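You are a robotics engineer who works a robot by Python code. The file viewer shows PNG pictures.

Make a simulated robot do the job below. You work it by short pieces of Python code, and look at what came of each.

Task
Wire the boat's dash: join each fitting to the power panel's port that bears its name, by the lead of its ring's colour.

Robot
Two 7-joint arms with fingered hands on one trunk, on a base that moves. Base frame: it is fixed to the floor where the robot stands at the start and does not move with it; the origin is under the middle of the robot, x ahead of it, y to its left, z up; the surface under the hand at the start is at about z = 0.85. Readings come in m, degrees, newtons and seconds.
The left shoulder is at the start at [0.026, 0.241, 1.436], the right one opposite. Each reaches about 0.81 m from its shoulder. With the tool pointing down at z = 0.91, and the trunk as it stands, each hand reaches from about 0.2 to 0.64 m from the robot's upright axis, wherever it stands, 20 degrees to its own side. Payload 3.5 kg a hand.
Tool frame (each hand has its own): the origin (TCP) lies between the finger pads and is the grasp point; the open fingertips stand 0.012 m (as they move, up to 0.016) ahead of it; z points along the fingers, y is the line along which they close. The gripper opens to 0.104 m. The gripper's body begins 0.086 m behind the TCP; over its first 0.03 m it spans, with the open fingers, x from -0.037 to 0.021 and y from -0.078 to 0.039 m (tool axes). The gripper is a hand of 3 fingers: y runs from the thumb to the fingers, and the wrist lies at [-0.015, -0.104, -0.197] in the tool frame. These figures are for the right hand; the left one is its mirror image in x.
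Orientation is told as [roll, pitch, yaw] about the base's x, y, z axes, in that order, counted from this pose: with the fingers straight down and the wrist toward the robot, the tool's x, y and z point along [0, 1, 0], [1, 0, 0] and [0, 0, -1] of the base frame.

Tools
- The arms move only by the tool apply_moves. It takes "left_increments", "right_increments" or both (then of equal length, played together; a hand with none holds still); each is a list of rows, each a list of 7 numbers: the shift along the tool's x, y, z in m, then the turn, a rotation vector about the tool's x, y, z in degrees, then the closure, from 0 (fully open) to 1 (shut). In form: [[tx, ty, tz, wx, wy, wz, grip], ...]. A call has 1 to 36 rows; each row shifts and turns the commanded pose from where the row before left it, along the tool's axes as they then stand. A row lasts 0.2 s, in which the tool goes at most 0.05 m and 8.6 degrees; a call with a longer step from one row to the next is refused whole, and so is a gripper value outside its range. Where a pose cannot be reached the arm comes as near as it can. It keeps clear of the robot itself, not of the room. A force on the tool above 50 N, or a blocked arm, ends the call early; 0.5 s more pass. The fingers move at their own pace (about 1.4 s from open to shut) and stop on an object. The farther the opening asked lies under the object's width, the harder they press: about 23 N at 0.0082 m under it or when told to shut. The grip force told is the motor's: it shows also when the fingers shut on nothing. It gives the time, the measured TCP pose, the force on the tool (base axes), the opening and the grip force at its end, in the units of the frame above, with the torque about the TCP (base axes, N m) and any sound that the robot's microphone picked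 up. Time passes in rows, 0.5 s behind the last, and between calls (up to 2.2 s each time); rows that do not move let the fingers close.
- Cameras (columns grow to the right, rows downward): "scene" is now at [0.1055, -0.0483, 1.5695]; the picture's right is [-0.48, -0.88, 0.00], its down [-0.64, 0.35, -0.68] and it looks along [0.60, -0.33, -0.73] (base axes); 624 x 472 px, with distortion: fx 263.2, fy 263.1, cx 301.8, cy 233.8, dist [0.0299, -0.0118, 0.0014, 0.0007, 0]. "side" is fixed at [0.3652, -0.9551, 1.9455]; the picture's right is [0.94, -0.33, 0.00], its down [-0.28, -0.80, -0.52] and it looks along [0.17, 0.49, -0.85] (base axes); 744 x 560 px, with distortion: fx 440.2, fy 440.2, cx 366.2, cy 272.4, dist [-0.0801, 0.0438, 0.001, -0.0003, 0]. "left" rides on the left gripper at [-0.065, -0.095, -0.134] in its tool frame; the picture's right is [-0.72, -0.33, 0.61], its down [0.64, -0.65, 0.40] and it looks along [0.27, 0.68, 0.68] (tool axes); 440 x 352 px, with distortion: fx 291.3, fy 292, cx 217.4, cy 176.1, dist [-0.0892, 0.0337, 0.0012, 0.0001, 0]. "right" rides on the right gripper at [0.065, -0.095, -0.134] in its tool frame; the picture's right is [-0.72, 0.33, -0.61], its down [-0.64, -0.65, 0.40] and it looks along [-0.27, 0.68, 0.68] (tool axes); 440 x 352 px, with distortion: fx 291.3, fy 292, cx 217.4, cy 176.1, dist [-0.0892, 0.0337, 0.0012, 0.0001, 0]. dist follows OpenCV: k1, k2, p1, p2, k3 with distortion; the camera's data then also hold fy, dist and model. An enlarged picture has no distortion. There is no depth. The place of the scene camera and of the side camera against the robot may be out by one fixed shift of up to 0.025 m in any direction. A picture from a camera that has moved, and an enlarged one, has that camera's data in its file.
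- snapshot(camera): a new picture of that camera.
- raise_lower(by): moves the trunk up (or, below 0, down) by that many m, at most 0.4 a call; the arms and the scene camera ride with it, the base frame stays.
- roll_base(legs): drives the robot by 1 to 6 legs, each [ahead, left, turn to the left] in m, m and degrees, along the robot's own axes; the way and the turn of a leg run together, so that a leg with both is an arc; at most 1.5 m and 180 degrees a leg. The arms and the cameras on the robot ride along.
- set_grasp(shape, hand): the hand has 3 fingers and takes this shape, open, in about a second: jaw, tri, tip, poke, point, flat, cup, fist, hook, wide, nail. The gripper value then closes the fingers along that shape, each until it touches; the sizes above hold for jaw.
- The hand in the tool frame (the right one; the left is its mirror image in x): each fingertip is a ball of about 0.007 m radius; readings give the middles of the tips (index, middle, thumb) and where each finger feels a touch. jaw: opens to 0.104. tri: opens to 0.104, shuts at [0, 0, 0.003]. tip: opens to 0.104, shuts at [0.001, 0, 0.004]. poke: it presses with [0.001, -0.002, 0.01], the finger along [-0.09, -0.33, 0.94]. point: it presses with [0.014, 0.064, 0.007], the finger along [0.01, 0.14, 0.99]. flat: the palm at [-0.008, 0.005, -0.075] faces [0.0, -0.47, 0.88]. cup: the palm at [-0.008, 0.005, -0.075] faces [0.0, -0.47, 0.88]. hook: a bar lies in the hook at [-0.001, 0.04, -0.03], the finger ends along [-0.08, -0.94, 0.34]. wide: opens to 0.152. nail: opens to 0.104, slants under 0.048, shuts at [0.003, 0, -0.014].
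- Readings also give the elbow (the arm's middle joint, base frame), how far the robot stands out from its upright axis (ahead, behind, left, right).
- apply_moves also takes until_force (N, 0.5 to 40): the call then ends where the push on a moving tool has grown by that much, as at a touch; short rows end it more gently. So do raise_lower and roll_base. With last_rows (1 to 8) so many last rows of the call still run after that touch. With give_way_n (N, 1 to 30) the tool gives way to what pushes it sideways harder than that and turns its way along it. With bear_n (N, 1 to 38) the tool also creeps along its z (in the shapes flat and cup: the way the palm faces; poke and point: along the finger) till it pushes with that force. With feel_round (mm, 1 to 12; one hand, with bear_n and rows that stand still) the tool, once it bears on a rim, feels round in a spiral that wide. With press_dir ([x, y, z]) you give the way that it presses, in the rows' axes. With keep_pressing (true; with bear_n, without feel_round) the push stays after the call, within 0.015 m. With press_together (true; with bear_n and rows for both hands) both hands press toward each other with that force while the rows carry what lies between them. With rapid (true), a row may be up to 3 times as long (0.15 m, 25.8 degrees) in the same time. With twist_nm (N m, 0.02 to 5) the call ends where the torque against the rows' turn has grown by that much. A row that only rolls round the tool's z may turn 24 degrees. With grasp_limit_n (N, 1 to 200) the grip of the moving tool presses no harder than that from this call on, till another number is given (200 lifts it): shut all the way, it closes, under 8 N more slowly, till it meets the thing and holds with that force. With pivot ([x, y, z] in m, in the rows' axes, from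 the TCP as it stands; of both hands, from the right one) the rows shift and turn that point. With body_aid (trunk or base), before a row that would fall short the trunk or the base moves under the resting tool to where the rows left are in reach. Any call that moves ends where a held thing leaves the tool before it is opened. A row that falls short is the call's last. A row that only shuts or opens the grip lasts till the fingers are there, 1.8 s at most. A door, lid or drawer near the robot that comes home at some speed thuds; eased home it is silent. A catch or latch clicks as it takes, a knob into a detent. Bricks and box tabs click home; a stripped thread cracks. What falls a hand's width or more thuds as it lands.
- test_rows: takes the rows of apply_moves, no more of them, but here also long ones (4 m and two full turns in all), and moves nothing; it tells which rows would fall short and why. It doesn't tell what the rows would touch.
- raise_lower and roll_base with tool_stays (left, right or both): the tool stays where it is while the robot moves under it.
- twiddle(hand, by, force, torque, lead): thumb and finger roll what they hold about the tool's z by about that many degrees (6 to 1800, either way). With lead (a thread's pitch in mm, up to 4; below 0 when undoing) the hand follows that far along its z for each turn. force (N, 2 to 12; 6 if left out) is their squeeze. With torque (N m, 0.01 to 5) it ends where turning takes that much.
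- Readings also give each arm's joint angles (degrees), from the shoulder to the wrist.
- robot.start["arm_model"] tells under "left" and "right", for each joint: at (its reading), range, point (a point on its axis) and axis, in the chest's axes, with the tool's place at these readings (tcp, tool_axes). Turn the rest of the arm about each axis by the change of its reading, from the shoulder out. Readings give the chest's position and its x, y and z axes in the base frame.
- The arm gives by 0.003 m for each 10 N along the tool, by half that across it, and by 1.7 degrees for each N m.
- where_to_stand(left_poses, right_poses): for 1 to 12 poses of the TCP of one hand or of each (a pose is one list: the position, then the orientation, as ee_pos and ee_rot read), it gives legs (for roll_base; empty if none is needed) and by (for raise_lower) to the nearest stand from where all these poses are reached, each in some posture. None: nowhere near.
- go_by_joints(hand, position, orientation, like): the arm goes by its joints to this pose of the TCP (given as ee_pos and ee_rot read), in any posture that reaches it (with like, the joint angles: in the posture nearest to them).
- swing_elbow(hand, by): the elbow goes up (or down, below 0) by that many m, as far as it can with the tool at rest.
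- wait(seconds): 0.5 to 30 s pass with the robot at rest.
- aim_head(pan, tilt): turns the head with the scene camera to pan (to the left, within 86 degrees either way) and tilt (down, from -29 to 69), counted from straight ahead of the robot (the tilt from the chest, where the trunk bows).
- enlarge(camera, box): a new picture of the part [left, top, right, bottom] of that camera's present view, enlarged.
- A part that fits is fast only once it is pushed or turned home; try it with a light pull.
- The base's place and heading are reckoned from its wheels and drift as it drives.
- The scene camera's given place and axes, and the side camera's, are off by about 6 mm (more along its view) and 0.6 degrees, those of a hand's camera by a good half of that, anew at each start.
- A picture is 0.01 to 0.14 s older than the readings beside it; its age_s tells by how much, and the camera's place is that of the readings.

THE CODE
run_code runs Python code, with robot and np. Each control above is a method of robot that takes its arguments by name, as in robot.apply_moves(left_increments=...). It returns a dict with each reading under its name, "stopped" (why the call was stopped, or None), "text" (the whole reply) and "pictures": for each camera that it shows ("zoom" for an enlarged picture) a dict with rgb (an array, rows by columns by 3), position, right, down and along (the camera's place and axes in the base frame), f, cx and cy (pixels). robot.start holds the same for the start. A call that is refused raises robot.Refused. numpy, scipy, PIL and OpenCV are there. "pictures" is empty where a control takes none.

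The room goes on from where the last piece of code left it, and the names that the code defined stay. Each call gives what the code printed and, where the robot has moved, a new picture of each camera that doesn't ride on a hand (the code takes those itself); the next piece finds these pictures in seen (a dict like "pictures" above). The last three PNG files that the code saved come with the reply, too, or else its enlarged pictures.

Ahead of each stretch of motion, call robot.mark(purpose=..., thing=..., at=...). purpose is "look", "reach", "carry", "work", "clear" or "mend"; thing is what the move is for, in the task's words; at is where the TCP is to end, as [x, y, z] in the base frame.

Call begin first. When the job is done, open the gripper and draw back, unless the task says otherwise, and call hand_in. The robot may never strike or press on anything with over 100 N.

Request:
begin()

```text
The code runs in /workdir/runs/start0.
time: 0.0
left_ee_pos: [0.4697, -0.0574, 1.3576]
left_ee_rot: [0.0, 0.0, 0.0]
left_wrist_force: [-0.3, -0.3, -0.4]
left_torque: [0.01, -0.03, 0.03]
left_opening: 0.1035
left_grip_force: 0.0
left_shape: jaw
left_fingertips: [[-0.0056, 0.0577, 0.0036], [0.0115, 0.0591, 0.0039], [-0.0002, -0.0589, 0.0024]]
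left_joint angles: [114.7, 3.5, -95.4, 88.1, -103.1, 83.5, -94.1]
left_elbow: [0.3048, 0.2318, 1.5557]
right_ee_pos: [0.3705, -0.4403, 1.2608]
right_ee_rot: [0.0, -0.1, 0.0]
right_wrist_force: [-0.3, -0.1, 0.1]
right_torque: [-0.04, -0.01, 0.04]
right_opening: 0.1038
right_grip_force: 0.0
right_shape: jaw
right_fingertips: [[0.0062, 0.058, 0.0028], [-0.0112, 0.0588, 0.0036], [-0.0002, -0.0593, 0.002]]
right_joint angles: [-8.3, 146.6, -32.2, 124.2, 71.9, 3.8, 63.2]
right_elbow: [0.089, -0.417, 1.6734]
trunk travel left (down, up): [-0.53, 0.224]
robot x, y, heading: [0.0007, 0.002, 0.0]
stands out: [0.545, 0.24, 0.301, 0.507]
chest position: [0.006, -0.0001, 1.4362]
chest axes: [[0.9999, 0.0, -0.0156], [0.0, 1.0, 0.0], [0.0156, 0.0, 0.9999]]
head pan, tilt: [-28.7, 47.1]
at 0 s; pictures: scene, side
```

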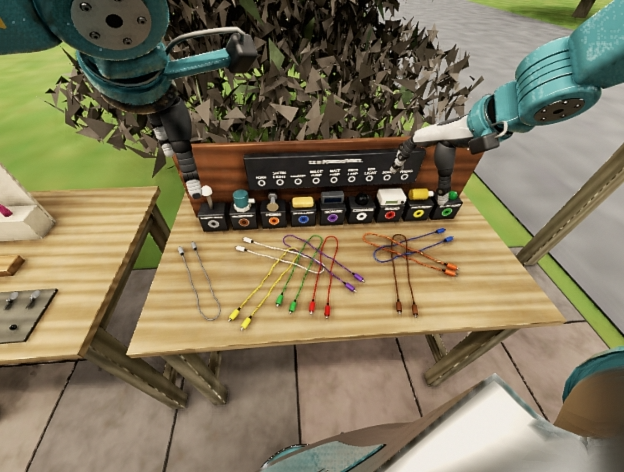

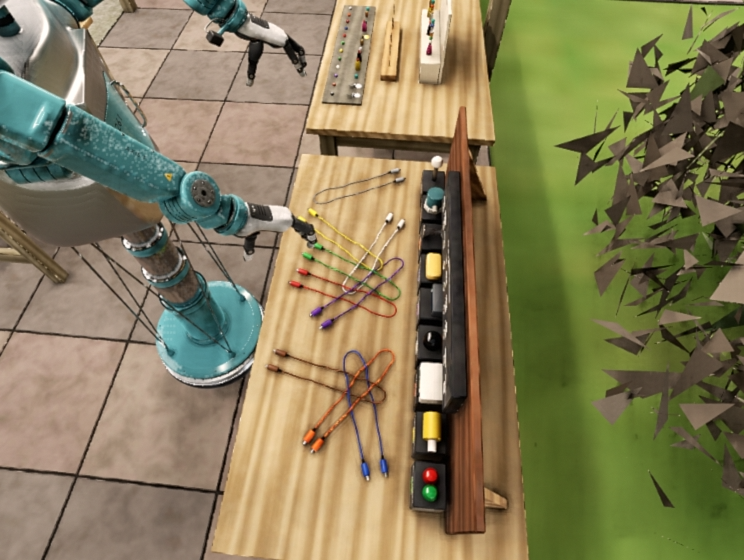

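```python
print(robot.start.keys())
for k,v in robot.start['pictures'].items():
    print(k,{a:b for a,b in v.items() if a!='rgb'})
r=robot.enlarge(camera='scene',box=[230,140,340,240])
print(r.keys())
from PIL import Image
Image.fromarray(r['pictures']['zoom']['rgb']).save('a.png')
print({a:b for a,b in r['pictures']['zoom'].items() if a!='rgb'}, r['pictures']['zoom']['rgb'].shape)
r=robot.enlarge(camera='scene',box=[320,140,430,240])
Image.fromarray(r['pictures']['zoom']['rgb']).save('b.png')
r=robot.enlarge(camera='scene',box=[180,130,480,350])
Image.fromarray(r['pictures']['zoom']['rgb']).save('c.png')
print(robot.start['arm_model'])
```

```text
dict_keys(['stopped', 'text', 'time', 'left_ee_pos', 'left_ee_rot', 'left_wrist_force', 'left_torque', 'left_opening', 'left_grip_force', 'left_shape', 'left_fingertips', 'left_joint angles', 'left_elbow', 'right_ee_pos', 'right_ee_rot', 'right_wrist_force', 'right_torque', 'right_opening', 'right_grip_force', 'right_shape', 'right_fingertips', 'right_joint angles', 'right_elbow', 'trunk travel left (down, up)', 'robot x, y, heading', 'stands out', 'chest position', 'chest axes', 'head pan, tilt', 'pictures', 'arm_model'])
scene {'position': array([ 0.1055, -0.0483,  1.5695]), 'right': array([-0.4801, -0.8772,  0.    ]), 'down': array([-0.6424,  0.3516, -0.6809]), 'along': array([ 0.5973, -0.3269, -0.7324]), 'f': 263.2, 'cx': 301.8, 'cy': 233.8, 'fy': 263.1, 'dist': array([ 0.0299, -0.0118,  0.0014,  0.0007,  0.    ]), 'model': 'radial', 'age_s': 0.043}
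right {'position': array([ 0.2744, -0.3759,  1.3943]), 'right': array([ 0.3264, -0.7191,  0.6135]), 'down': array([-0.653 , -0.6409, -0.4037]), 'along': array([ 0.6834, -0.2688, -0.6787]), 'f': 291.3, 'cx': 217.4, 'cy': 176.1, 'fy': 292.0, 'dist': array([-0.0892,  0.0337,  0.0012,  0.0001,  0.    ]), 'model': 'radial', 'age_s': 0.046}
left {'position': array([ 0.3749, -0.1227,  1.4898]), 'right': array([-0.3266, -0.7191, -0.6133]), 'down': array([-0.6526,  0.641 , -0.404 ]), 'along': array([ 0.6837,  0.2682, -0.6787]), 'f': 291.3, 'cx': 217.4, 'cy': 176.1, 'fy': 292.0, 'dist': array([-0.0892,  0.0337,  0.0012,  0.0001,  0.    ]), 'model': 'radial', 'age_s': 0.05}
side {'position': array([ 0.3652, -0.9551,  1.9455]), 'right': array([ 0.9428, -0.3333,  0.    ]), 'down': array([-0.2845, -0.8049, -0.5208]), 'along': array([ 0.1736,  0.491 , -0.8537]), 'f': 440.2, 'cx': 366.2, 'cy': 272.4, 'fy': 440.2, 'dist': array([-0.0801,  0.0438,  0.001 , -0.0003,  0.    ]), 'model': 'radial', 'age_s': 0.064}
dict_keys(['stopped', 'text', '4.72 times; it has an f, cx and cy of its own', 'pictures'])
{'position': array([ 0.1055, -0.0483,  1.5695]), 'right': array([-0.4801, -0.8772,  0.    ]), 'down': array([-0.6424,  0.3516, -0.6809]), 'along': array([ 0.5973, -0.3269, -0.7324]), 'f': 1243.1, 'cx': 391.0, 'cy': 442.0, 'age_s': 0.043} (471, 624, 3)
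{'left': {'at': [114.68, 3.54, -95.44, 88.09, -103.06, 83.45, -94.08], 'range': [[-66.0, 170.0], [-23.0, 147.0], [-147.0, 147.0], [2.0, 144.0], [-164.0, 164.0], [-115.0, 115.0], [-172.0, 172.0]], 'point': [[0.02, 0.1735, 0.0], [0.02, 0.2405, 0.0], [0.1021, 0.2461, 0.0377], [0.2963, 0.2306, 0.124], [0.3334, 0.145, 0.1318], [0.3572, -0.0426, 0.1231], [0.391, -0.0426, 0.0797]], 'axis': [[0.0, -1.0, 0.0], [-0.4176, 0.0, 0.9087], [-0.9069, -0.0618, -0.4168], [0.4104, 0.0945, -0.907], [-0.1257, 0.991, 0.0465], [0.7871, 0.0711, 0.6127], [-0.6143, 0.0002, 0.7891]], 'slides': [False, False, False, False, False, False, False], 'tcp': [0.4647, -0.0577, -0.0725], 'tool_axes': [[0.0001, 1.0, -0.0002], [0.9999, -0.0001, 0.0157], [0.0157, -0.0002, -0.9999]]}, 'right': {'at': [-8.31, 146.64, -32.21, 124.23, 71.94, 3.78, 63.18], 'range': [[-66.0, 170.0], [-23.0, 147.0], [-147.0, 147.0], [2.0, 144.0], [-164.0, 164.0], [-115.0, 115.0], [-172.0, 172.0]], 'point': [[0.02, -0.1735, 0.0], [0.02, -0.2405, 0.0], [0.0309, -0.2903, 0.0748], [0.0792, -0.4192, 0.2374], [0.1475, -0.4446, 0.1786], [0.259, -0.4558, 0.026], [0.2928, -0.4558, -0.0174]], 'axis': [[0.0, -1.0, 0.0], [-0.9895, 0.0, 0.1446], [0.1207, -0.5499, 0.8265], [0.5947, 0.7067, 0.3833], [0.5892, -0.0588, -0.8058], [0.7043, -0.4513, 0.5479], [0.614, 0.0, -0.7893]], 'slides': [False, False, False, False, False, False, False], 'tcp': [0.3665, -0.4407, -0.1696], 'tool_axes': [[0.0001, 1.0, 0.0001], [0.9999, -0.0001, 0.0154], [0.0154, 0.0001, -0.9999]]}}
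at 0 s; pictures: a.png, b.png, c.png
```

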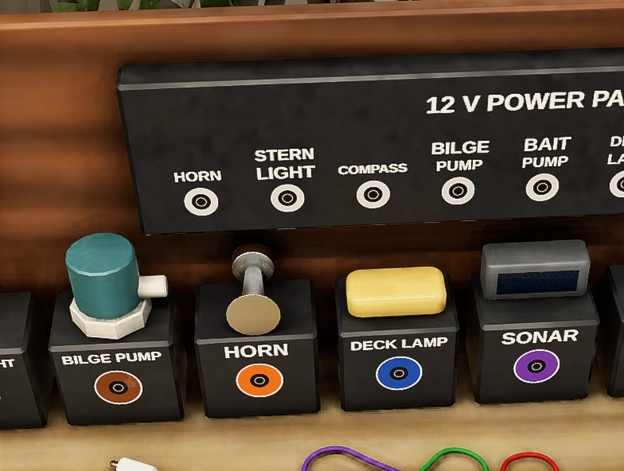

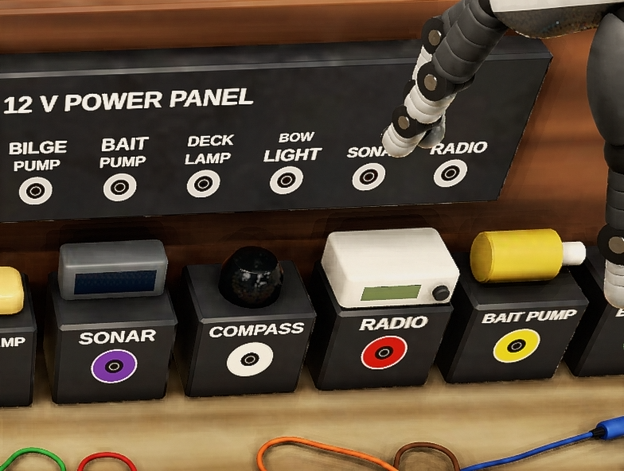

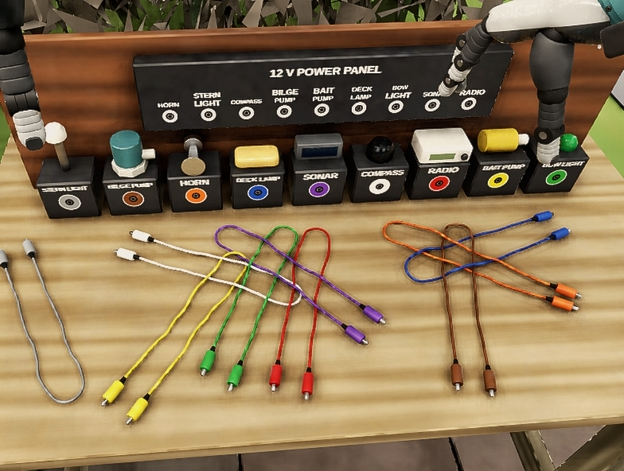

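```python
import cv2, os
def Z(cam,box,fn=None):
    r=robot.enlarge(camera=cam,box=box)
    p=r['pictures']['zoom']
    if fn: Image.fromarray(p['rgb']).save(fn)
    return p
z1=Z('side',[270,190,430,340],'a.png')
z2=Z('side',[255,330,415,490],'b.png')
z3=Z('side',[390,130,490,530],'c.png')
for z in (z1,z2,z3): print(z['rgb'].shape,z['f'],z['cx'],z['cy'])
print(os.getcwd(), os.listdir('.'))
```

```text
(564, 744, 3) 1645.9 433.1 310.3
(564, 744, 3) 1513.4 481.5 -198.5
(564, 744, 3) 607.8 267.6 199.5
/workdir/runs/start0 ['now.json', '.link', '.new', 'a.png', '.mark', 'c.png', '.shown', 'printed.txt', 'pics', 'b.png']
at 0 s; pictures: a.png, b.png, c.png
```

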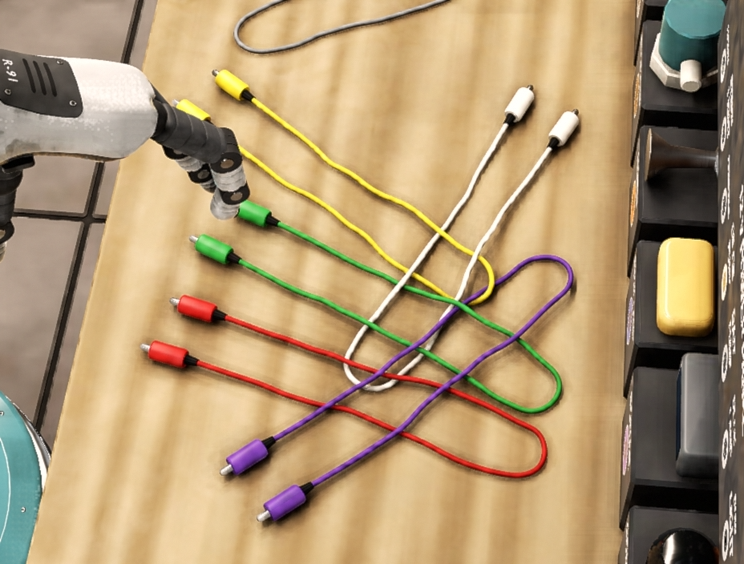

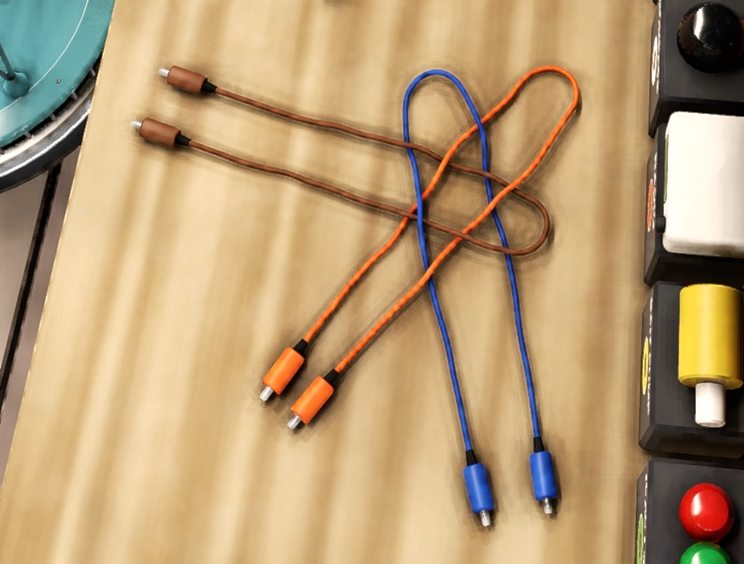

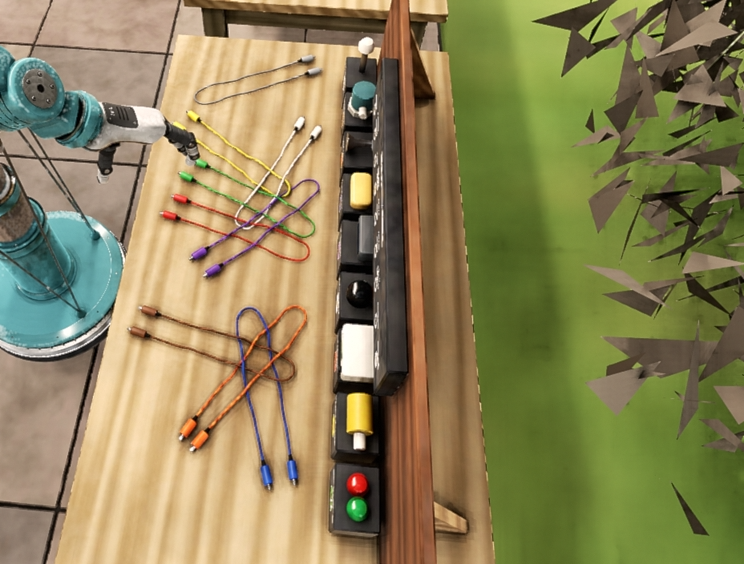

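```python
pl=robot.snapshot(camera='left')['pictures']
pr=robot.snapshot(camera='right')['pictures']
print(pl.keys())
Image.fromarray(pl['left']['rgb']).resize((880,704),Image.LANCZOS).save('a.png')
Image.fromarray(pr['right']['rgb']).resize((880,704),Image.LANCZOS).save('b.png')
z=Z('side',[300,150,420,240],'c.png')
```

```text
dict_keys(['left'])
at 0 s; pictures: a.png, b.png, c.png
```

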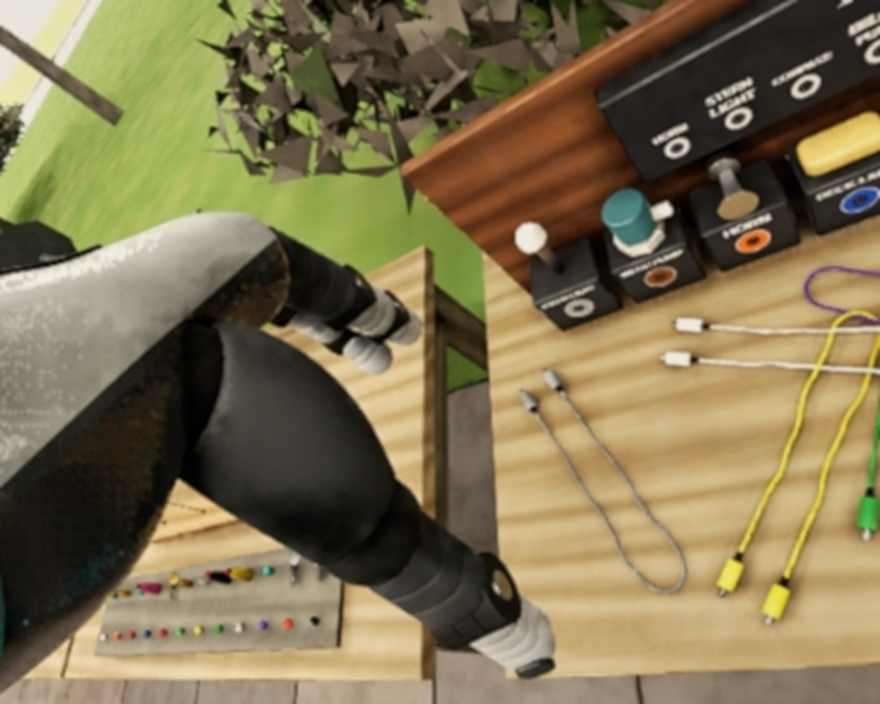

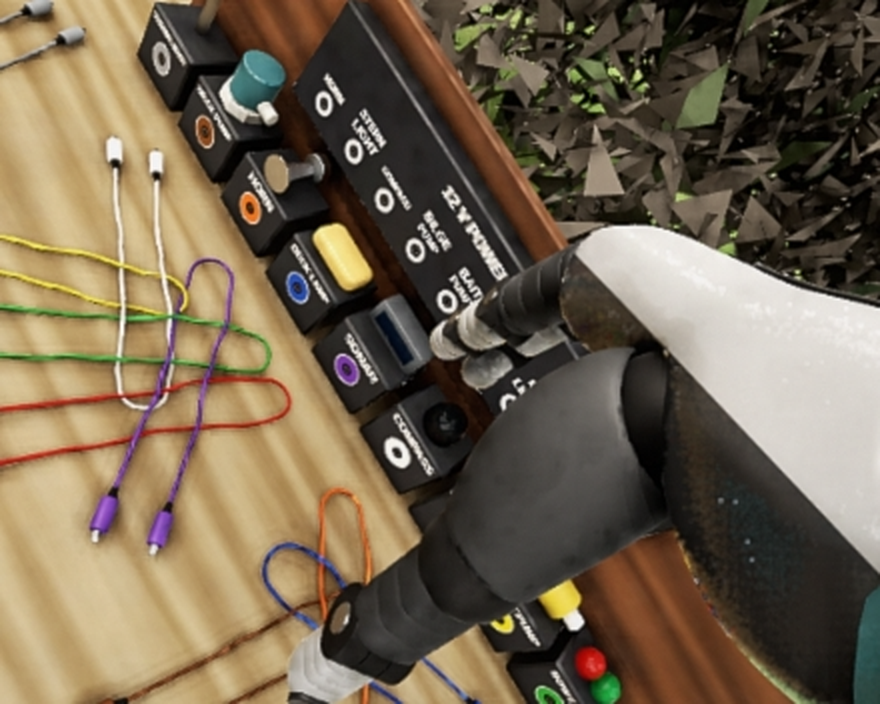

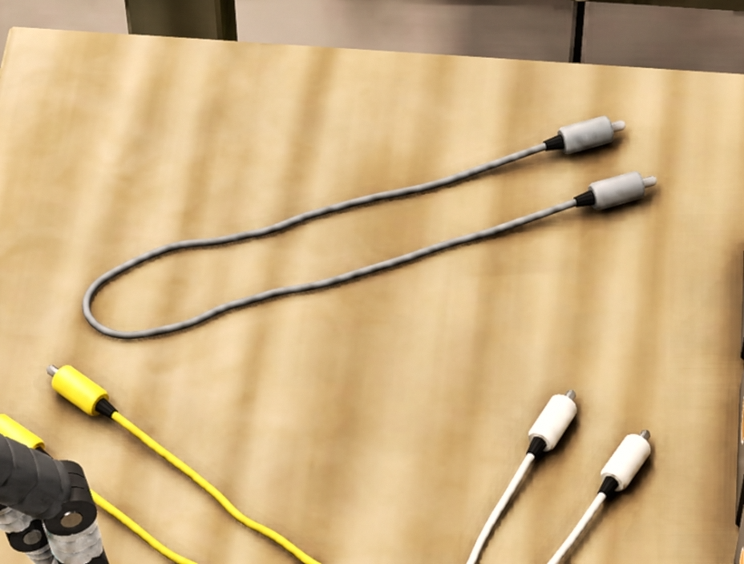

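```python
import numpy as np, cv2
from scipy.spatial.transform import Rotation as Rot
from scipy.optimize import least_squares
np.set_printoptions(precision=4,suppress=True,linewidth=160)
def camR(p): 
    M=np.array([p['right'],p['down'],p['along']],float)
    u,s,vt=np.linalg.svd(M); return u@vt
def Kmat(p): return np.array([[p['f'],0,p['cx']],[0,p.get('fy',p['f']),p['cy']],[0,0,1.]])
def norm_pt(p,u,v):
    if 'dist' in p:
        q=cv2.undistortPoints(np.array([[[u,v]]],float),Kmat(p),np.array(p['dist'],float))[0,0]
    else: q=np.array([(u-p['cx'])/p['f'],(v-p['cy'])/p['f']])
    return q
def ray(p,u,v):
    q=norm_pt(p,u,v); d=camR(p).T@np.array([q[0],q[1],1.]); return np.array(p['position'],float),d/np.linalg.norm(d)
def proj(p,X):
    X=np.atleast_2d(np.array(X,float)); c=(X-p['position'])@camR(p).T
    if 'dist' in p:
        o=cv2.projectPoints(c,np.zeros(3),np.zeros(3),Kmat(p),np.array(p['dist'],float))[0][:,0]
    else: o=np.c_[p['cx']+p['f']*c[:,0]/c[:,2],p['cy']+p['f']*c[:,1]/c[:,2]]
    return o if len(o)>1 else o[0]
def tri(rs):
    A=np.zeros((3,3));b=np.zeros(3)
    for o,d in rs:
        P=np.eye(3)-np.outer(d,d);A+=P;b+=P@o
    X=np.linalg.solve(A,b)
    return X,[round(float(np.linalg.norm(np.cross(X-o,d))),4) for o,d in rs]
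def onz(p,u,v,z):
    o,d=ray(p,u,v); return o+d*(z-o[2])/d[2]
P0=robot.start['pictures']
FIT=['stern','bilge','horn','deck','sonar','compass','radio','bait','bow']
PORT=['horn','stern','compass','bilge','bait','deck','bow','sonar','radio']
sc={'F_'+n:p for n,p in zip(FIT,[(213,223),(245,222),(275,221),(304,219),(333,217),(363,216),(391,214),(419,212),(447,211)])}
sc.update({'P_'+n:p for n,p in zip(PORT,[(262,182),(280,181),(298,181),(316,180),(334,179),(351,179),(369,178),(387,177),(404,176)])})
rc={'F_stern':(162,57),'F_bilge':(205,131),'F_horn':(250,207),'F_deck':(297,288),'F_sonar':(347,370),'F_compass':(397,452),'F_bow':(547,697),'P_horn':(323,104),'P_stern':(354,152),'P_compass':(385,200),'P_bilge':(415,250),'P_bait':(447,300)}
lc={'F_stern':(579,307),'F_bilge':(660,277),'F_horn':(753,241),'F_deck':(860,200),'P_horn':(677,148),'P_stern':(738,119),'P_compass':(805,85)}
for k in sc:
    rs=[ray(P0['scene'],*sc[k])]
    if k in rc: rs.append(ray(P0['right'],rc[k][0]/2,rc[k][1]/2))
    if k in lc: rs.append(ray(P0['left'],lc[k][0]/2,lc[k][1]/2))
    if len(rs)>1: print(k,*tri(rs))
```

```text
F_stern [ 0.8702 -0.0924  0.8784] [0.004, 0.007, 0.0031]
F_bilge [ 0.8208 -0.1944  0.8797] [0.0048, 0.0058, 0.0054]
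F_horn [ 0.7758 -0.2946  0.8784] [0.0054, 0.0049, 0.006]
F_deck [ 0.7331 -0.3959  0.8752] [0.0058, 0.006, 0.0055]
F_sonar [ 0.6691 -0.4902  0.8964] [0.0035, 0.0035]
F_compass [ 0.6119 -0.579   0.9121] [0.0005, 0.0005]
F_bow [ 0.4738 -0.8343  0.936 ] [0.0016, 0.0016]
P_horn [ 0.8344 -0.2853  1.0162] [0.0066, 0.0075, 0.0044]
P_stern [ 0.8116 -0.3435  1.0142] [0.0071, 0.0067, 0.0042]
P_compass [ 0.7877 -0.4018  1.0123] [0.0054, 0.0055, 0.0041]
P_bilge [ 0.7428 -0.4542  1.0257] [0.0044, 0.0044]
P_bait [ 0.7127 -0.508   1.0308] [0.004, 0.004]
at 0 s; pictures: none, as the robot has not moved
```

```python
SZ={'scene':(624,472),'side':(744,560),'left':(440,352),'right':(440,352)}
def Zc(cam,u,v,k=6.0):
    W,H=SZ[cam]; w=W/k;h=H/k
    l=min(max(u-w/2,0),W-w);t=min(max(v-h/2,0),H-h)
    return robot.enlarge(camera=cam,box=[int(round(l)),int(round(t)),int(round(l+w)),int(round(t+h))])['pictures']['zoom']
def topix(z,p,u,v):
    o,d=ray(p,u,v); return proj(z,o+d)
def ring_fit(z,uv,rad):
    # ellipse of bright outline around uv
    im=z['rgb']; g=im.max(2).astype(np.float32); g=cv2.GaussianBlur(g,(0,0),0.7)
    u,v=uv; x0=int(max(u-rad,0));y0=int(max(v-rad,0));sub=g[y0:int(v+rad),x0:int(u+rad)]
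    if sub.size==0: return None
    S=3
    sub=cv2.resize(sub,None,fx=S,fy=S,interpolation=cv2.INTER_CUBIC)
    lo=np.percentile(sub,25);hi=np.percentile(sub,97)
    m=(sub>lo+0.4*(hi-lo)).astype(np.uint8)
    cs,_=cv2.findContours(m,cv2.RETR_EXTERNAL,cv2.CHAIN_APPROX_NONE)
    best=None
    for c in cs:
        if len(c)<40: continue
        (cx,cy),(a,b),an=cv2.fitEllipse(c)
        ar=cv2.contourArea(c); fill=ar/(np.pi*a*b/4)
        cx=(cx+.5)/S-.5+x0; cy=(cy+.5)/S-.5+y0
        d=np.hypot(cx-u,cy-v)
        hull=cv2.contourArea(cv2.convexHull(c))
        if 0.95<fill<1.05 and ar/hull>0.93 and d<rad*0.6 and (best is None or ar>best[0]): best=(ar,cx,cy,a/S,b/S,an)
    return best
def montage(ims,cols,fn,size=None):
    if size: ims=[cv2.resize(i,size,interpolation=cv2.INTER_CUBIC) for i in ims]
    h=max(i.shape[0] for i in ims);w=max(i.shape[1] for i in ims)
    rows=(len(ims)+cols-1)//cols
    M=np.zeros((rows*h,cols*w,3),np.uint8)
    for n,i in enumerate(ims): M[(n//cols)*h:(n//cols)*h+i.shape[0],(n%cols)*w:(n%cols)*w+i.shape[1]]=i
    Image.fromarray(M).save(fn)
def crop(im,u,v,r):
    return cv2.getRectSubPix(np.ascontiguousarray(im),(2*r,2*r),(float(u),float(v)))
obs=[] # (cam,key,zoomcam,u,v)
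ims=[]
for cam,d,s in (('scene',sc,1),('right',rc,.5),('left',lc,.5)):
    for k,(u,v) in d.items():
        z=Zc(cam,u*s,v*s); uv=topix(z,P0[cam],u*s,v*s)
        b=ring_fit(z,uv,60)
        im=z['rgb'].copy()
        if b:
            cv2.ellipse(im,((b[1],b[2]),(b[3],b[4]),b[5]),(255,0,255),1)
            obs.append((cam,k,{a:c for a,c in z.items() if a!='rgb'},b[1],b[2],b[3],b[4]))
        ims.append(crop(im,*uv,60))
        print(cam,k,None if b is None else np.round(b[1:5],1),z['f'])
montage(ims,8,'a.png')
```

```text
scene F_stern [313.5 240.2  42.8  64.7] 1591.5
scene F_bilge [304.6 236.7  43.2  62.2] 1584.9
scene F_horn [304.9 233.6  43.3  60.2] 1581.2
scene F_deck [308.6 236.5  43.1  59.6] 1581.2
scene F_sonar [309.9 239.7  42.2  59.9] 1583.6
scene F_compass [303.9 236.9  40.9  60.7] 1589.8
scene F_radio [308.1 240.   39.7  62.1] 1591.5
scene F_bait [311.2 243.3  37.8  63.6] 1593.2
scene F_bow [312.2 240.6  36.4  65.5] 1596.5
scene P_horn [308.5 240.1  35.5  43.7] 1582.4
scene P_stern [310.3 241.5  35.4  43.1] 1581.2
scene P_compass [311.7 236.9  35.4  42.9] 1581.2
scene P_bilge [312.1 238.1  35.   42.7] 1582.4
scene P_bait [311.3 239.6  34.3  43.1] 1583.6
scene P_deck [316.4 235.   33.7  43.8] 1587.4
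scene P_bow [314.8 236.5  32.8  44.4] 1589.9
scene P_sonar [312.6 237.9  32.1  45.3] 1593.2
Traceback (most recent call last):
  File "code5", line 43, in <module>
    b=ring_fit(z,uv,60)
  File "code5", line 23, in ring_fit
    ar=cv2.contourArea(c); fill=ar/(np.pi*a*b/4)
                                ~~^^~~~~~~~~~~~~
ZeroDivisionError: float division by zero
at 0 s; pictures: 026_zoom.png, 027_zoom.png, 028_zoom.png
```

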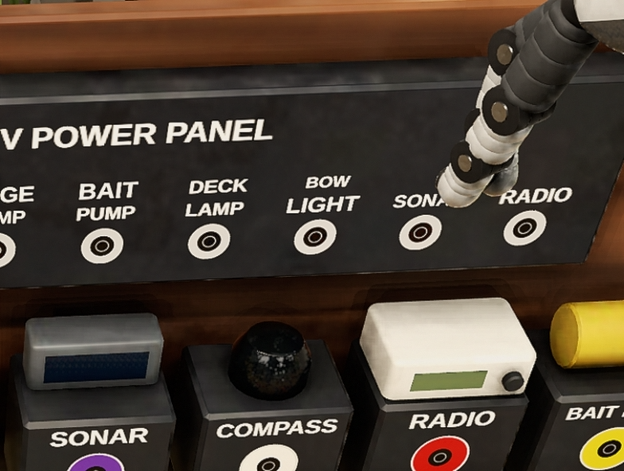

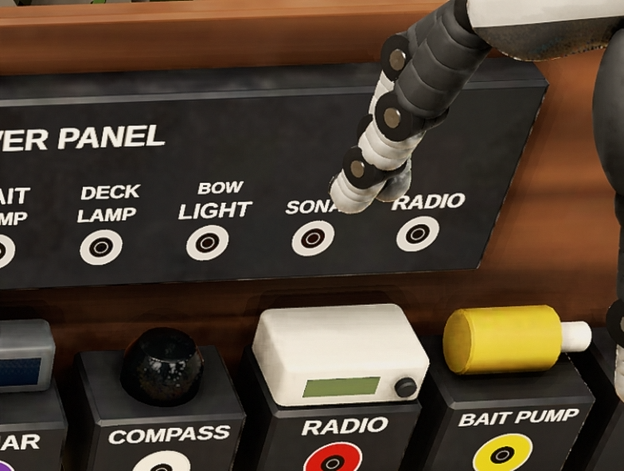

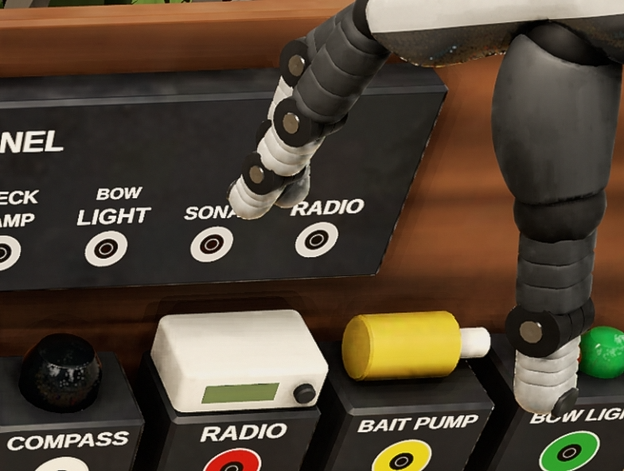

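```python
def ring_fit(z,uv,rad,thr=0.4):
    im=z['rgb']; g=im.max(2).astype(np.float32); g=cv2.GaussianBlur(g,(0,0),0.7)
    u,v=uv; x0=int(max(u-rad,0));y0=int(max(v-rad,0));sub=g[y0:int(v+rad),x0:int(u+rad)]
    if sub.size<100: return None
    S=3
    sub=cv2.resize(sub,None,fx=S,fy=S,interpolation=cv2.INTER_CUBIC)
    lo=np.percentile(sub,25);hi=np.percentile(sub,97)
    m=(sub>lo+thr*(hi-lo)).astype(np.uint8)
    cs,_=cv2.findContours(m,cv2.RETR_EXTERNAL,cv2.CHAIN_APPROX_NONE)
    best=None
    for c in cs:
        if len(c)<40: continue
        (cx,cy),(a,b),an=cv2.fitEllipse(c)
        if a*b<1: continue
        ar=cv2.contourArea(c); fill=ar/(np.pi*a*b/4)
        cx=(cx+.5)/S-.5+x0; cy=(cy+.5)/S-.5+y0
        d=np.hypot(cx-u,cy-v)
        hull=cv2.contourArea(cv2.convexHull(c))+1e-6
        if 0.95<fill<1.05 and ar/hull>0.93 and d<rad*0.6 and (best is None or ar>best[0]): best=(ar,cx,cy,a/S,b/S,an)
    return best
def strip(z): return {a:c for a,c in z.items() if a!='rgb'}
obs=[];ims=[]
for cam,d,s in (('scene',sc,1),('right',rc,.5),('left',lc,.5)):
    for k,(u,v) in d.items():
        z=Zc(cam,u*s,v*s); uv=topix(z,P0[cam],u*s,v*s)
        R=60 if cam=='scene' else 80
        b=ring_fit(z,uv,R)
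        im=z['rgb'].copy()
        if b:
            cv2.ellipse(im,((b[1],b[2]),(b[3],b[4]),b[5]),(255,0,255),1)
            obs.append((cam,k,strip(z),b[1],b[2],b[3],b[4]))
        ims.append(crop(im,*uv,70))
        if cam!='scene': print(cam,k,None if b is None else np.round(b[1:5],1),z['f'])
montage(ims,8,'a.png')
```

```text
right F_stern [221.  175.8  46.1  97.6] 1555.0
right F_bilge [222.5 180.   50.4  96.6] 1605.7
right F_horn [222.9 180.7  54.8  96.3] 1656.5
right F_deck [223.5 175.4  59.4  97.2] 1716.0
right F_sonar [220.3 173.4  61.9  97.6] 1740.2
right F_compass [221.2 176.   62.5  98.9] 1740.2
right F_bow [226.1 334.2  11.4  22.4] 1610.1
right P_horn [224.9 177.3  46.2  72.8] 1648.2
right P_stern [221.  175.7  49.   72.4] 1685.9
right P_compass [218.7 177.9  51.7  72.2] 1717.7
right P_bilge [221.4 177.9  53.9  72. ] 1740.2
right P_bait [219.5 180.6  55.3  71.4] 1746.3
left F_stern [217.5 179.2  47.   86.4] 1710.3
left F_bilge [216.9 176.3  50.6  94. ] 1651.0
left F_horn [216.8 177.2  54.3 107.8] 1613.3
left F_deck [376.5 172.9  58.1 127.6] 1582.2
left P_horn [216.4 177.5  49.6  77.3] 1638.2
left P_stern [217.8 175.9  50.3  83.5] 1578.9
left P_compass [220.5 179.2  52.3  94.1] 1561.1
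at 0 s; pictures: a.png
```

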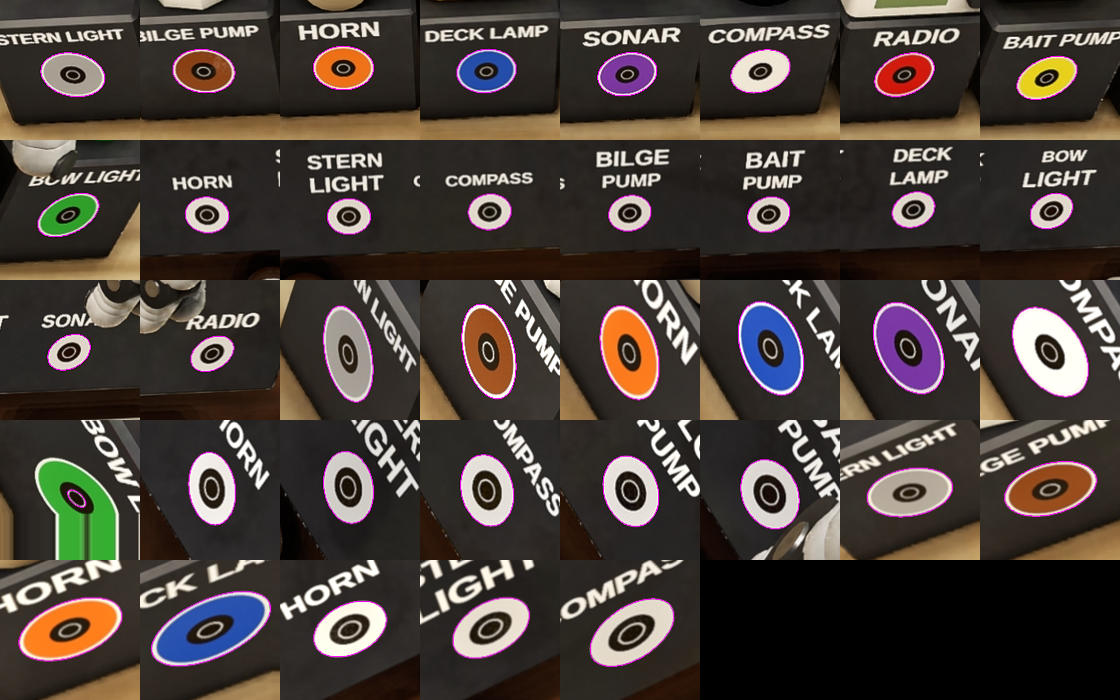

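```python
obs=[o for o in obs if not (o[0]=='right' and o[1]=='F_bow')]
psc={'grey1':(181,251),'grey2':(194,245),'white1':(241,249),'white2':(248,240),'yellow1':(234,314),'yellow2':(246,323),'green1':(280,299),'green2':(293,305),'red1':(311,306),'red2':(327,310),'purple1':(350,287),'purple2':(359,277),'brown1':(399,307),'brown2':(414,309),'orange1':(450,272),'orange2':(451,266),'blue1':(448,239),'blue2':(440,230)}
psd={'grey1':(395,172),'grey2':(399,181),'white1':(389,217),'white2':(401,225),'yellow1':(313,212),'green1':(319,246),'green2':(308,256),'red1':(303,272),'red2':(295,284),'purple1':(316,312),'purple2':(326,324),'brown1':(281,353),'brown2':(273,368),'orange1':(309,437),'orange2':(318,445),'blue1':(365,468),'blue2':(384,466)}
prc={'grey1':(35,10),'grey2':(70,37),'white1':(114,153),'white2':(156,164),'purple1':(103,514),'purple2':(160,527)}
plc={'grey1':(529,402),'grey2':(554,381),'white1':(677,358),'white2':(688,324),'yellow1':(730,574),'yellow2':(775,602),'green1':(868,512)}
PZ={}
for cam,d,s in (('scene',psc,1),('side',psd,1),('right',prc,.5),('left',plc,.5)):
    for k,(u,v) in d.items():
        z=Zc(cam,u*s,v*s); uv=topix(z,P0[cam],u*s,v*s)
        PZ[cam,k]=(z,uv)
def seg(z,uv,R=80):
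    im=z['rgb']; H,W=im.shape[:2]
    u,v=int(uv[0]),int(uv[1])
    x0=max(u-R,0);y0=max(v-R,0); sub=np.ascontiguousarray(im[y0:v+R,x0:u+R])
    m=np.full(sub.shape[:2],cv2.GC_BGD,np.uint8)
    cv2.circle(m,(u-x0,v-y0),R-25,cv2.GC_PR_BGD,-1)
    cv2.circle(m,(u-x0,v-y0),16,cv2.GC_PR_FGD,-1)
    cv2.circle(m,(u-x0,v-y0),9,cv2.GC_FGD,-1)
    cv2.grabCut(sub,m,None,np.zeros((1,65)),np.zeros((1,65)),5,cv2.GC_INIT_WITH_MASK)
    f=((m==1)|(m==3)).astype(np.uint8)
    f=cv2.morphologyEx(f,cv2.MORPH_CLOSE,np.ones((3,3),np.uint8))
    f=cv2.morphologyEx(f,cv2.MORPH_OPEN,cv2.getStructuringElement(cv2.MORPH_ELLIPSE,(19,19)))
    n,l=cv2.connectedComponents(f); f=(l==l[v-y0,u-x0])&(f>0)
    F=np.zeros((H,W),np.uint8);F[y0:y0+f.shape[0],x0:x0+f.shape[1]]=f
    return F
ims=[];SEG={}
for key,(z,uv) in PZ.items():
    F=seg(z,uv);SEG[key]=F
    im=z['rgb'].copy();cs,_=cv2.findContours(F,cv2.RETR_EXTERNAL,cv2.CHAIN_APPROX_NONE);cv2.drawContours(im,cs,-1,(255,0,255),1)
    c=crop(im,*uv,75);cv2.putText(c,key[0][:2]+' '+key[1],(2,12),0,.45,(0,0,0),1);ims.append(c)
montage(ims,8,'a.png')
```

```text
at 0 s; pictures: a.png
```

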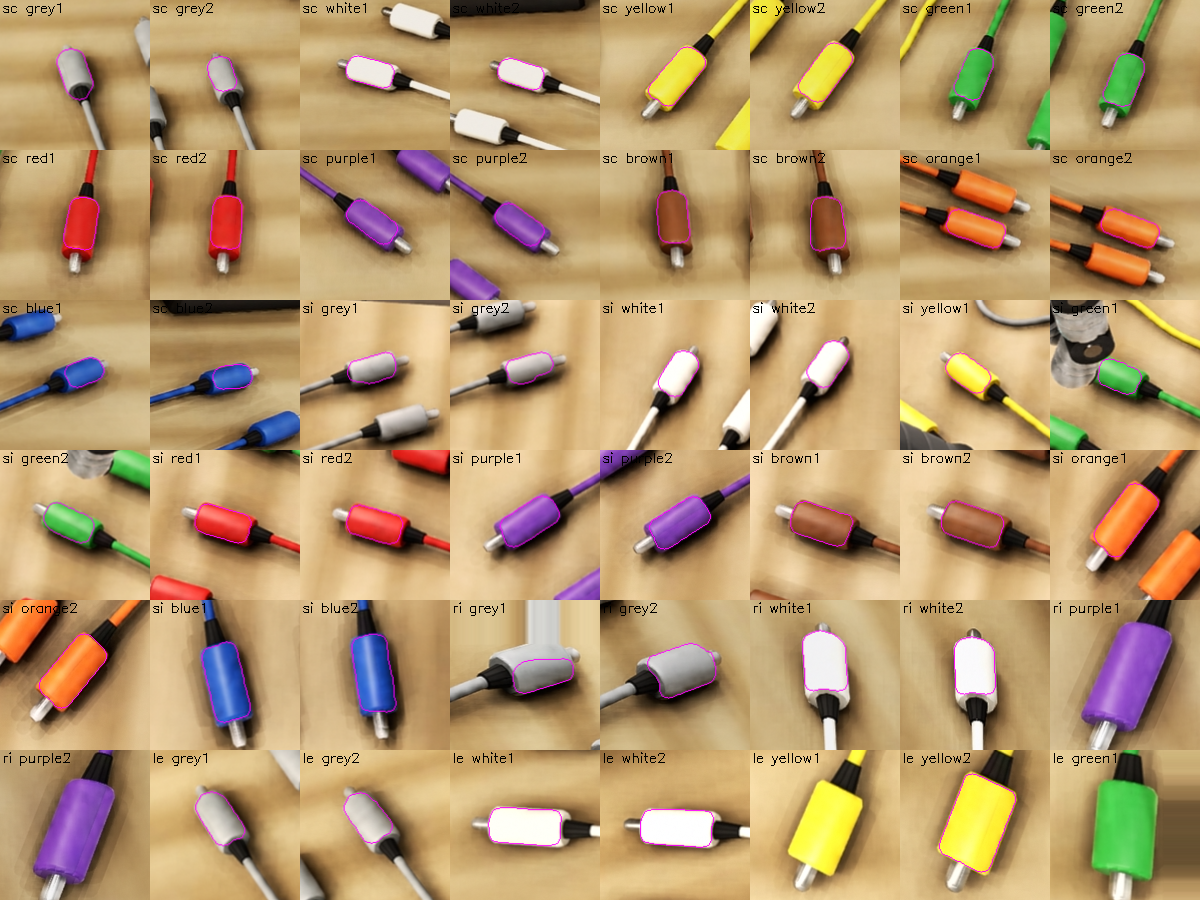

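```python
ims=[]
for key in [('right','purple1'),('left','yellow2'),('left','white1'),('side','orange2'),('side','red2'),('scene','red2')]:
    z,uv=PZ[key]; c=cv2.resize(crop(z['rgb'],round(uv[0]),round(uv[1]),110),None,fx=2,fy=2,interpolation=cv2.INTER_CUBIC); ims.append(c)
    print(key,np.round(uv),z['f'])
montage(ims,3,'a.png')
for k in psc:
    rs=[]
    for cam in ('scene','side','right','left'):
        if (cam,k) in PZ:
            F=SEG[cam,k]
            if F.sum()>50:
                ys,xs=np.nonzero(F); rs.append(ray(PZ[cam,k][0],xs.mean(),ys.mean()))
    if len(rs)>1: print(k,*tri(rs))
```

```text
('right', 'purple1') [223. 173.] 1602.8
('left', 'yellow2') [218. 173.] 1590.8
('left', 'white1') [217. 175.] 1677.2
('side', 'orange2') [375. 278.] 2543.5
('side', 'red2') [374. 282.] 2619.2
('scene', 'red2') [312. 237.] 1584.9
grey1 [0.8276 0.0397 0.8408] [0.0047, 0.0089, 0.005, 0.0092]
grey2 [ 0.8277 -0.0054  0.8446] [0.0065, 0.0102, 0.0049, 0.0084]
white1 [ 0.7363 -0.144   0.8433] [0.0034, 0.0081, 0.0035, 0.0075]
white2 [ 0.7624 -0.1807  0.8436] [0.0037, 0.0081, 0.0035, 0.0072]
yellow1 [ 0.5042 -0.0473  0.8472] [0.0044, 0.0044]
yellow2 [ 0.4791 -0.0641  0.8285] [0.003, 0.003]
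green1 [ 0.4853 -0.1839  0.8469] [0.0042, 0.0042]
green2 [ 0.4446 -0.2075  0.8494] [0.0044, 0.0044]
red1 [ 0.4177 -0.2578  0.8487] [0.0044, 0.0044]
red2 [ 0.3858 -0.2907  0.8491] [0.0042, 0.0042]
purple1 [ 0.4201 -0.395   0.8465] [0.0036, 0.0036]
purple2 [ 0.4358 -0.4402  0.8471] [0.0037, 0.0037]
brown1 [ 0.2958 -0.4823  0.8503] [0.004, 0.004]
brown2 [ 0.2667 -0.5158  0.8496] [0.004, 0.004]
orange1 [ 0.3079 -0.7118  0.8491] [0.0021, 0.0021]
orange2 [ 0.3219 -0.7367  0.8489] [0.0022, 0.0022]
blue1 [ 0.4101 -0.8271  0.8532] [0.0024, 0.0024]
blue2 [ 0.4534 -0.8342  0.8529] [0.0026, 0.0026]
at 0 s; pictures: a.png
```

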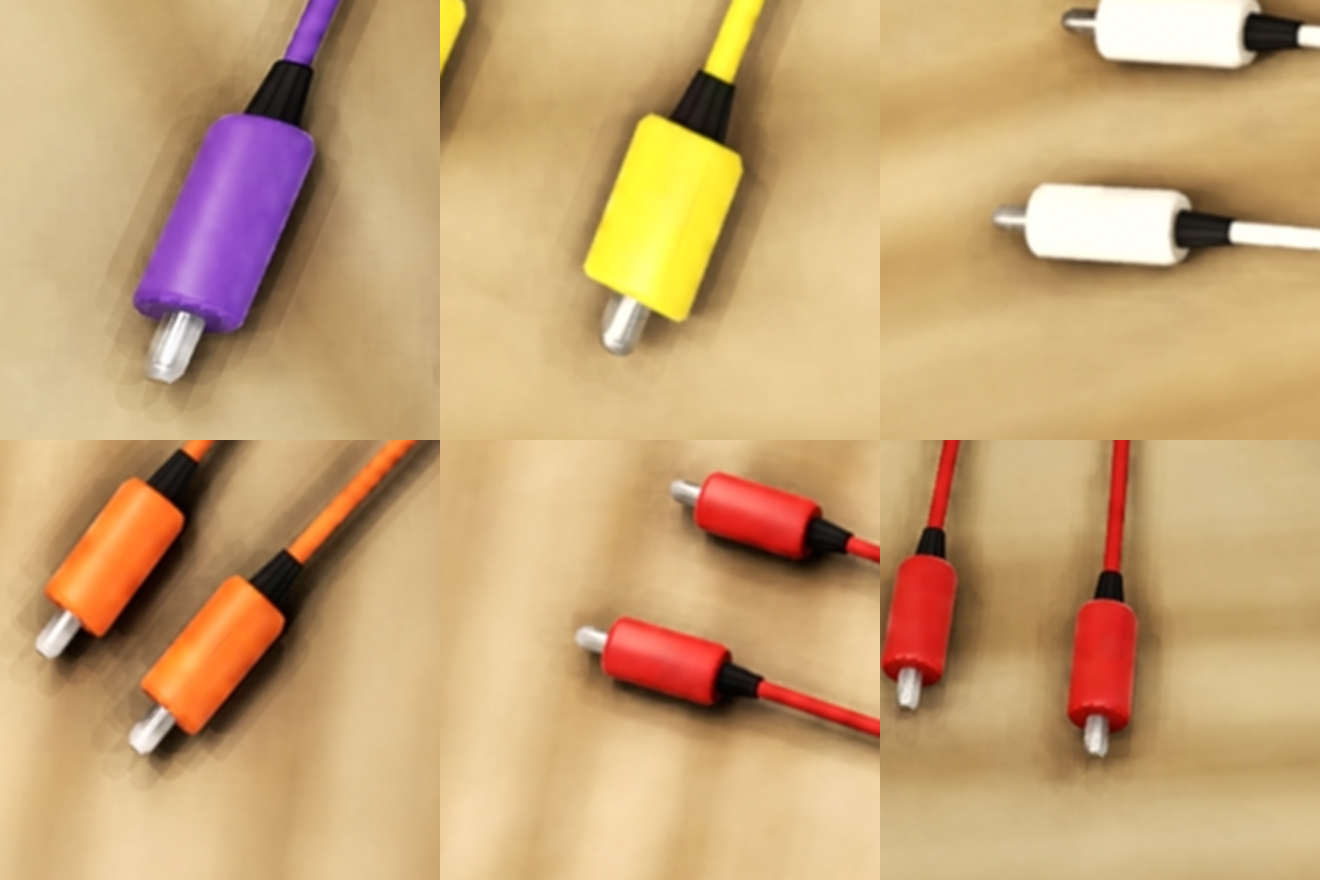

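```python
from scipy.ndimage import map_coordinates, gaussian_filter
DIM=dict(rb=0.008,Lb=0.031,rp=0.003,Lp=0.011,Lr=0.011,r1=0.0045,r2=0.003)
def axes_from(a):
    a=a/np.linalg.norm(a); h=np.array([0,0,1.]) if abs(a[2])<0.9 else np.array([1.,0,0])
    e1=np.cross(h,a);e1/=np.linalg.norm(e1);return a,e1,np.cross(a,e1)
def parts(D):
    h=D['Lb']/2
    return [ [(-h,D['rb']-.0007),(-h+.0007,D['rb']),(h-.0007,D['rb']),(h,D['rb']-.0007)],
             [(h,D['rp']),(h+D['Lp']-.0015,D['rp']),(h+D['Lp'],D['rp']-.0013)],
             [(-h,D['r1']),(-h-D['Lr'],D['r2'])] ]
TH=np.linspace(0,2*np.pi,48,endpoint=False)
def model_pts(c,a,D):
    a,e1,e2=axes_from(a);out=[]
    for prof in parts(D):
        out.append(np.concatenate([c+s*a+r*(np.outer(np.cos(TH),e1)+np.outer(np.sin(TH),e2)) for s,r in prof]))
    return out
def outline(z,c,a,D,step=2.0):
    M=model_pts(c,a,D);U=[proj(z,m) for m in M]
    Hs=[cv2.convexHull(u.astype(np.float32),returnPoints=False)[:,0] for u in U]
    S=[]
    for pi,(u,h) in enumerate(zip(U,Hs)):
        cen=u[h].mean(0);acc=0
        for i,j in zip(h,np.roll(h,-1)):
            d=u[j]-u[i];L=np.linalg.norm(d)
            if L<1e-6: continue
            n=np.array([d[1],-d[0]])/L
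            if n@(u[i]-cen)<0:n=-n
            while acc<L:
                t=acc/L;p=u[i]+t*d;acc+=step
                ok=True
                for pj in range(3):
                    if pj!=pi and cv2.pointPolygonTest(U[pj][Hs[pj]].astype(np.float32),(float(p[0]),float(p[1])),True)>-2: ok=False
                if ok:S.append((pi,i,j,t,p[0],p[1],n[0],n[1]))
            acc-=L
    return np.array(S)
def lab_of(z):
    if 'lab' not in z:
        L=cv2.cvtColor(z['rgb'],cv2.COLOR_RGB2LAB).astype(np.float32);L[...,0]*=0.45
        z['lab']=cv2.GaussianBlur(L,(0,0),0.8)
    return z['lab']
def find_edges(z,S,rng):
    L=lab_of(z);ts=np.arange(-rng-1,rng+1.01,.5)
    X=S[:,4,None]+S[:,6,None]*ts;Y=S[:,5,None]+S[:,7,None]*ts
    V=np.stack([map_coordinates(L[...,c],[Y,X],order=1,mode='nearest') for c in range(3)],-1)
    G=np.linalg.norm(V[:,4:]-V[:,:-4],axis=2);tt=ts[2:-2]
    Gw=G*np.exp(-.5*(tt/(rng*1.0))**2)
    k=Gw.argmax(1);g=G[np.arange(len(k)),k]
    k2=np.clip(k,1,len(tt)-2);ii=np.arange(len(k));a,b,c=G[ii,k2-1],G[ii,k2],G[ii,k2+1]
    off=np.clip(0.5*(a-c)/(a-2*b+c-1e-6),-1,1)*.5
    t=tt[k2]+off
    H,W=L.shape[:2]
    ok=(g>4)&(S[:,4]>3)&(S[:,4]<W-4)&(S[:,5]>3)&(S[:,5]<H-4)
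    return S[:,4:6]+S[:,6:8]*t[:,None],ok,g
def sample3d(S,c,a,D):
    M=model_pts(c,a,D);off=np.cumsum([0]+[len(m) for m in M]);M=np.concatenate(M)
    b=off[S[:,0].astype(int)];t=S[:,3,None]
    return M[b+S[:,1].astype(int)]*(1-t)+M[b+S[:,2].astype(int)]*t
def dirv(yaw,pit=0): return np.array([np.cos(yaw)*np.cos(pit),np.sin(yaw)*np.cos(pit),np.sin(pit)])
def fit_flat(z,c,yaw,D,rngs=(8,6,4,3,2.5)):
    x=np.array([c[0],c[1],yaw]);z0=c[2]
    for rng in rngs:
        S=outline(z,np.array([x[0],x[1],z0]),dirv(x[2]),D);E,ok,g=find_edges(z,S,rng);S=S[ok];E=E[ok]
        f=lambda x:((proj(z,sample3d(S,np.array([x[0],x[1],z0]),dirv(x[2]),D))-E)*S[:,6:8]).sum(1)
        r=least_squares(f,x,loss='soft_l1',f_scale=.7,x_scale=[.001,.001,.05]);x=r.x
    return np.array([x[0],x[1],z0]),x[2],np.median(abs(r.fun))
def draw_model(z,c,a,D,im=None,col=(255,0,255)):
    if im is None: im=z['rgb'].copy()
    for s in outline(z,c,a,D,2.5): cv2.circle(im,(int(round(s[4])),int(round(s[5]))),0,col,-1)
    return im
# rough directions from scene picture (pin direction in pixels)
pdir={'grey1':(-.25,-1),'grey2':(-.35,-1),'white1':(-1,-.3),'white2':(-1,-.3),'yellow1':(-.62,.8),'yellow2':(-.6,.8),'green1':(-.33,1),'green2':(-.33,1),'red1':(-.15,1),'red2':(-.08,1),'purple1':(1,.7),'purple2':(1,.75),'brown1':(.08,1),'brown2':(.15,1),'orange1':(1,.35),'orange2':(1,.38),'blue1':(1,-.45),'blue2':(1,-.3)}
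YAW={}
for k,(u,v) in psc.items():
    d=onz(P0['scene'],u+pdir[k][0],v+pdir[k][1],.848)-onz(P0['scene'],u,v,.848);YAW[k]=np.arctan2(d[1],d[0])
FF={};ims=[]
for (cam,k),(z,uv) in PZ.items():
    F=SEG[cam,k]
    if F.sum()>50:
        ys,xs=np.nonzero(F);uv2=(xs.mean(),ys.mean())
    else: uv2=uv
    c=onz(z,*uv2,.85)
    c,y,e=fit_flat(z,c,YAW[k],DIM);FF[cam,k]=(c,y,e)
    im=crop(draw_model(z,c,dirv(y),DIM),round(uv[0])+.5,round(uv[1])+.5,75);cv2.putText(im,cam[:2]+' '+k+' %.2f'%e,(2,12),0,.45,(0,0,0),1);ims.append(im)
montage(ims,8,'a.png')
```

```text
at 0 s; pictures: a.png
```

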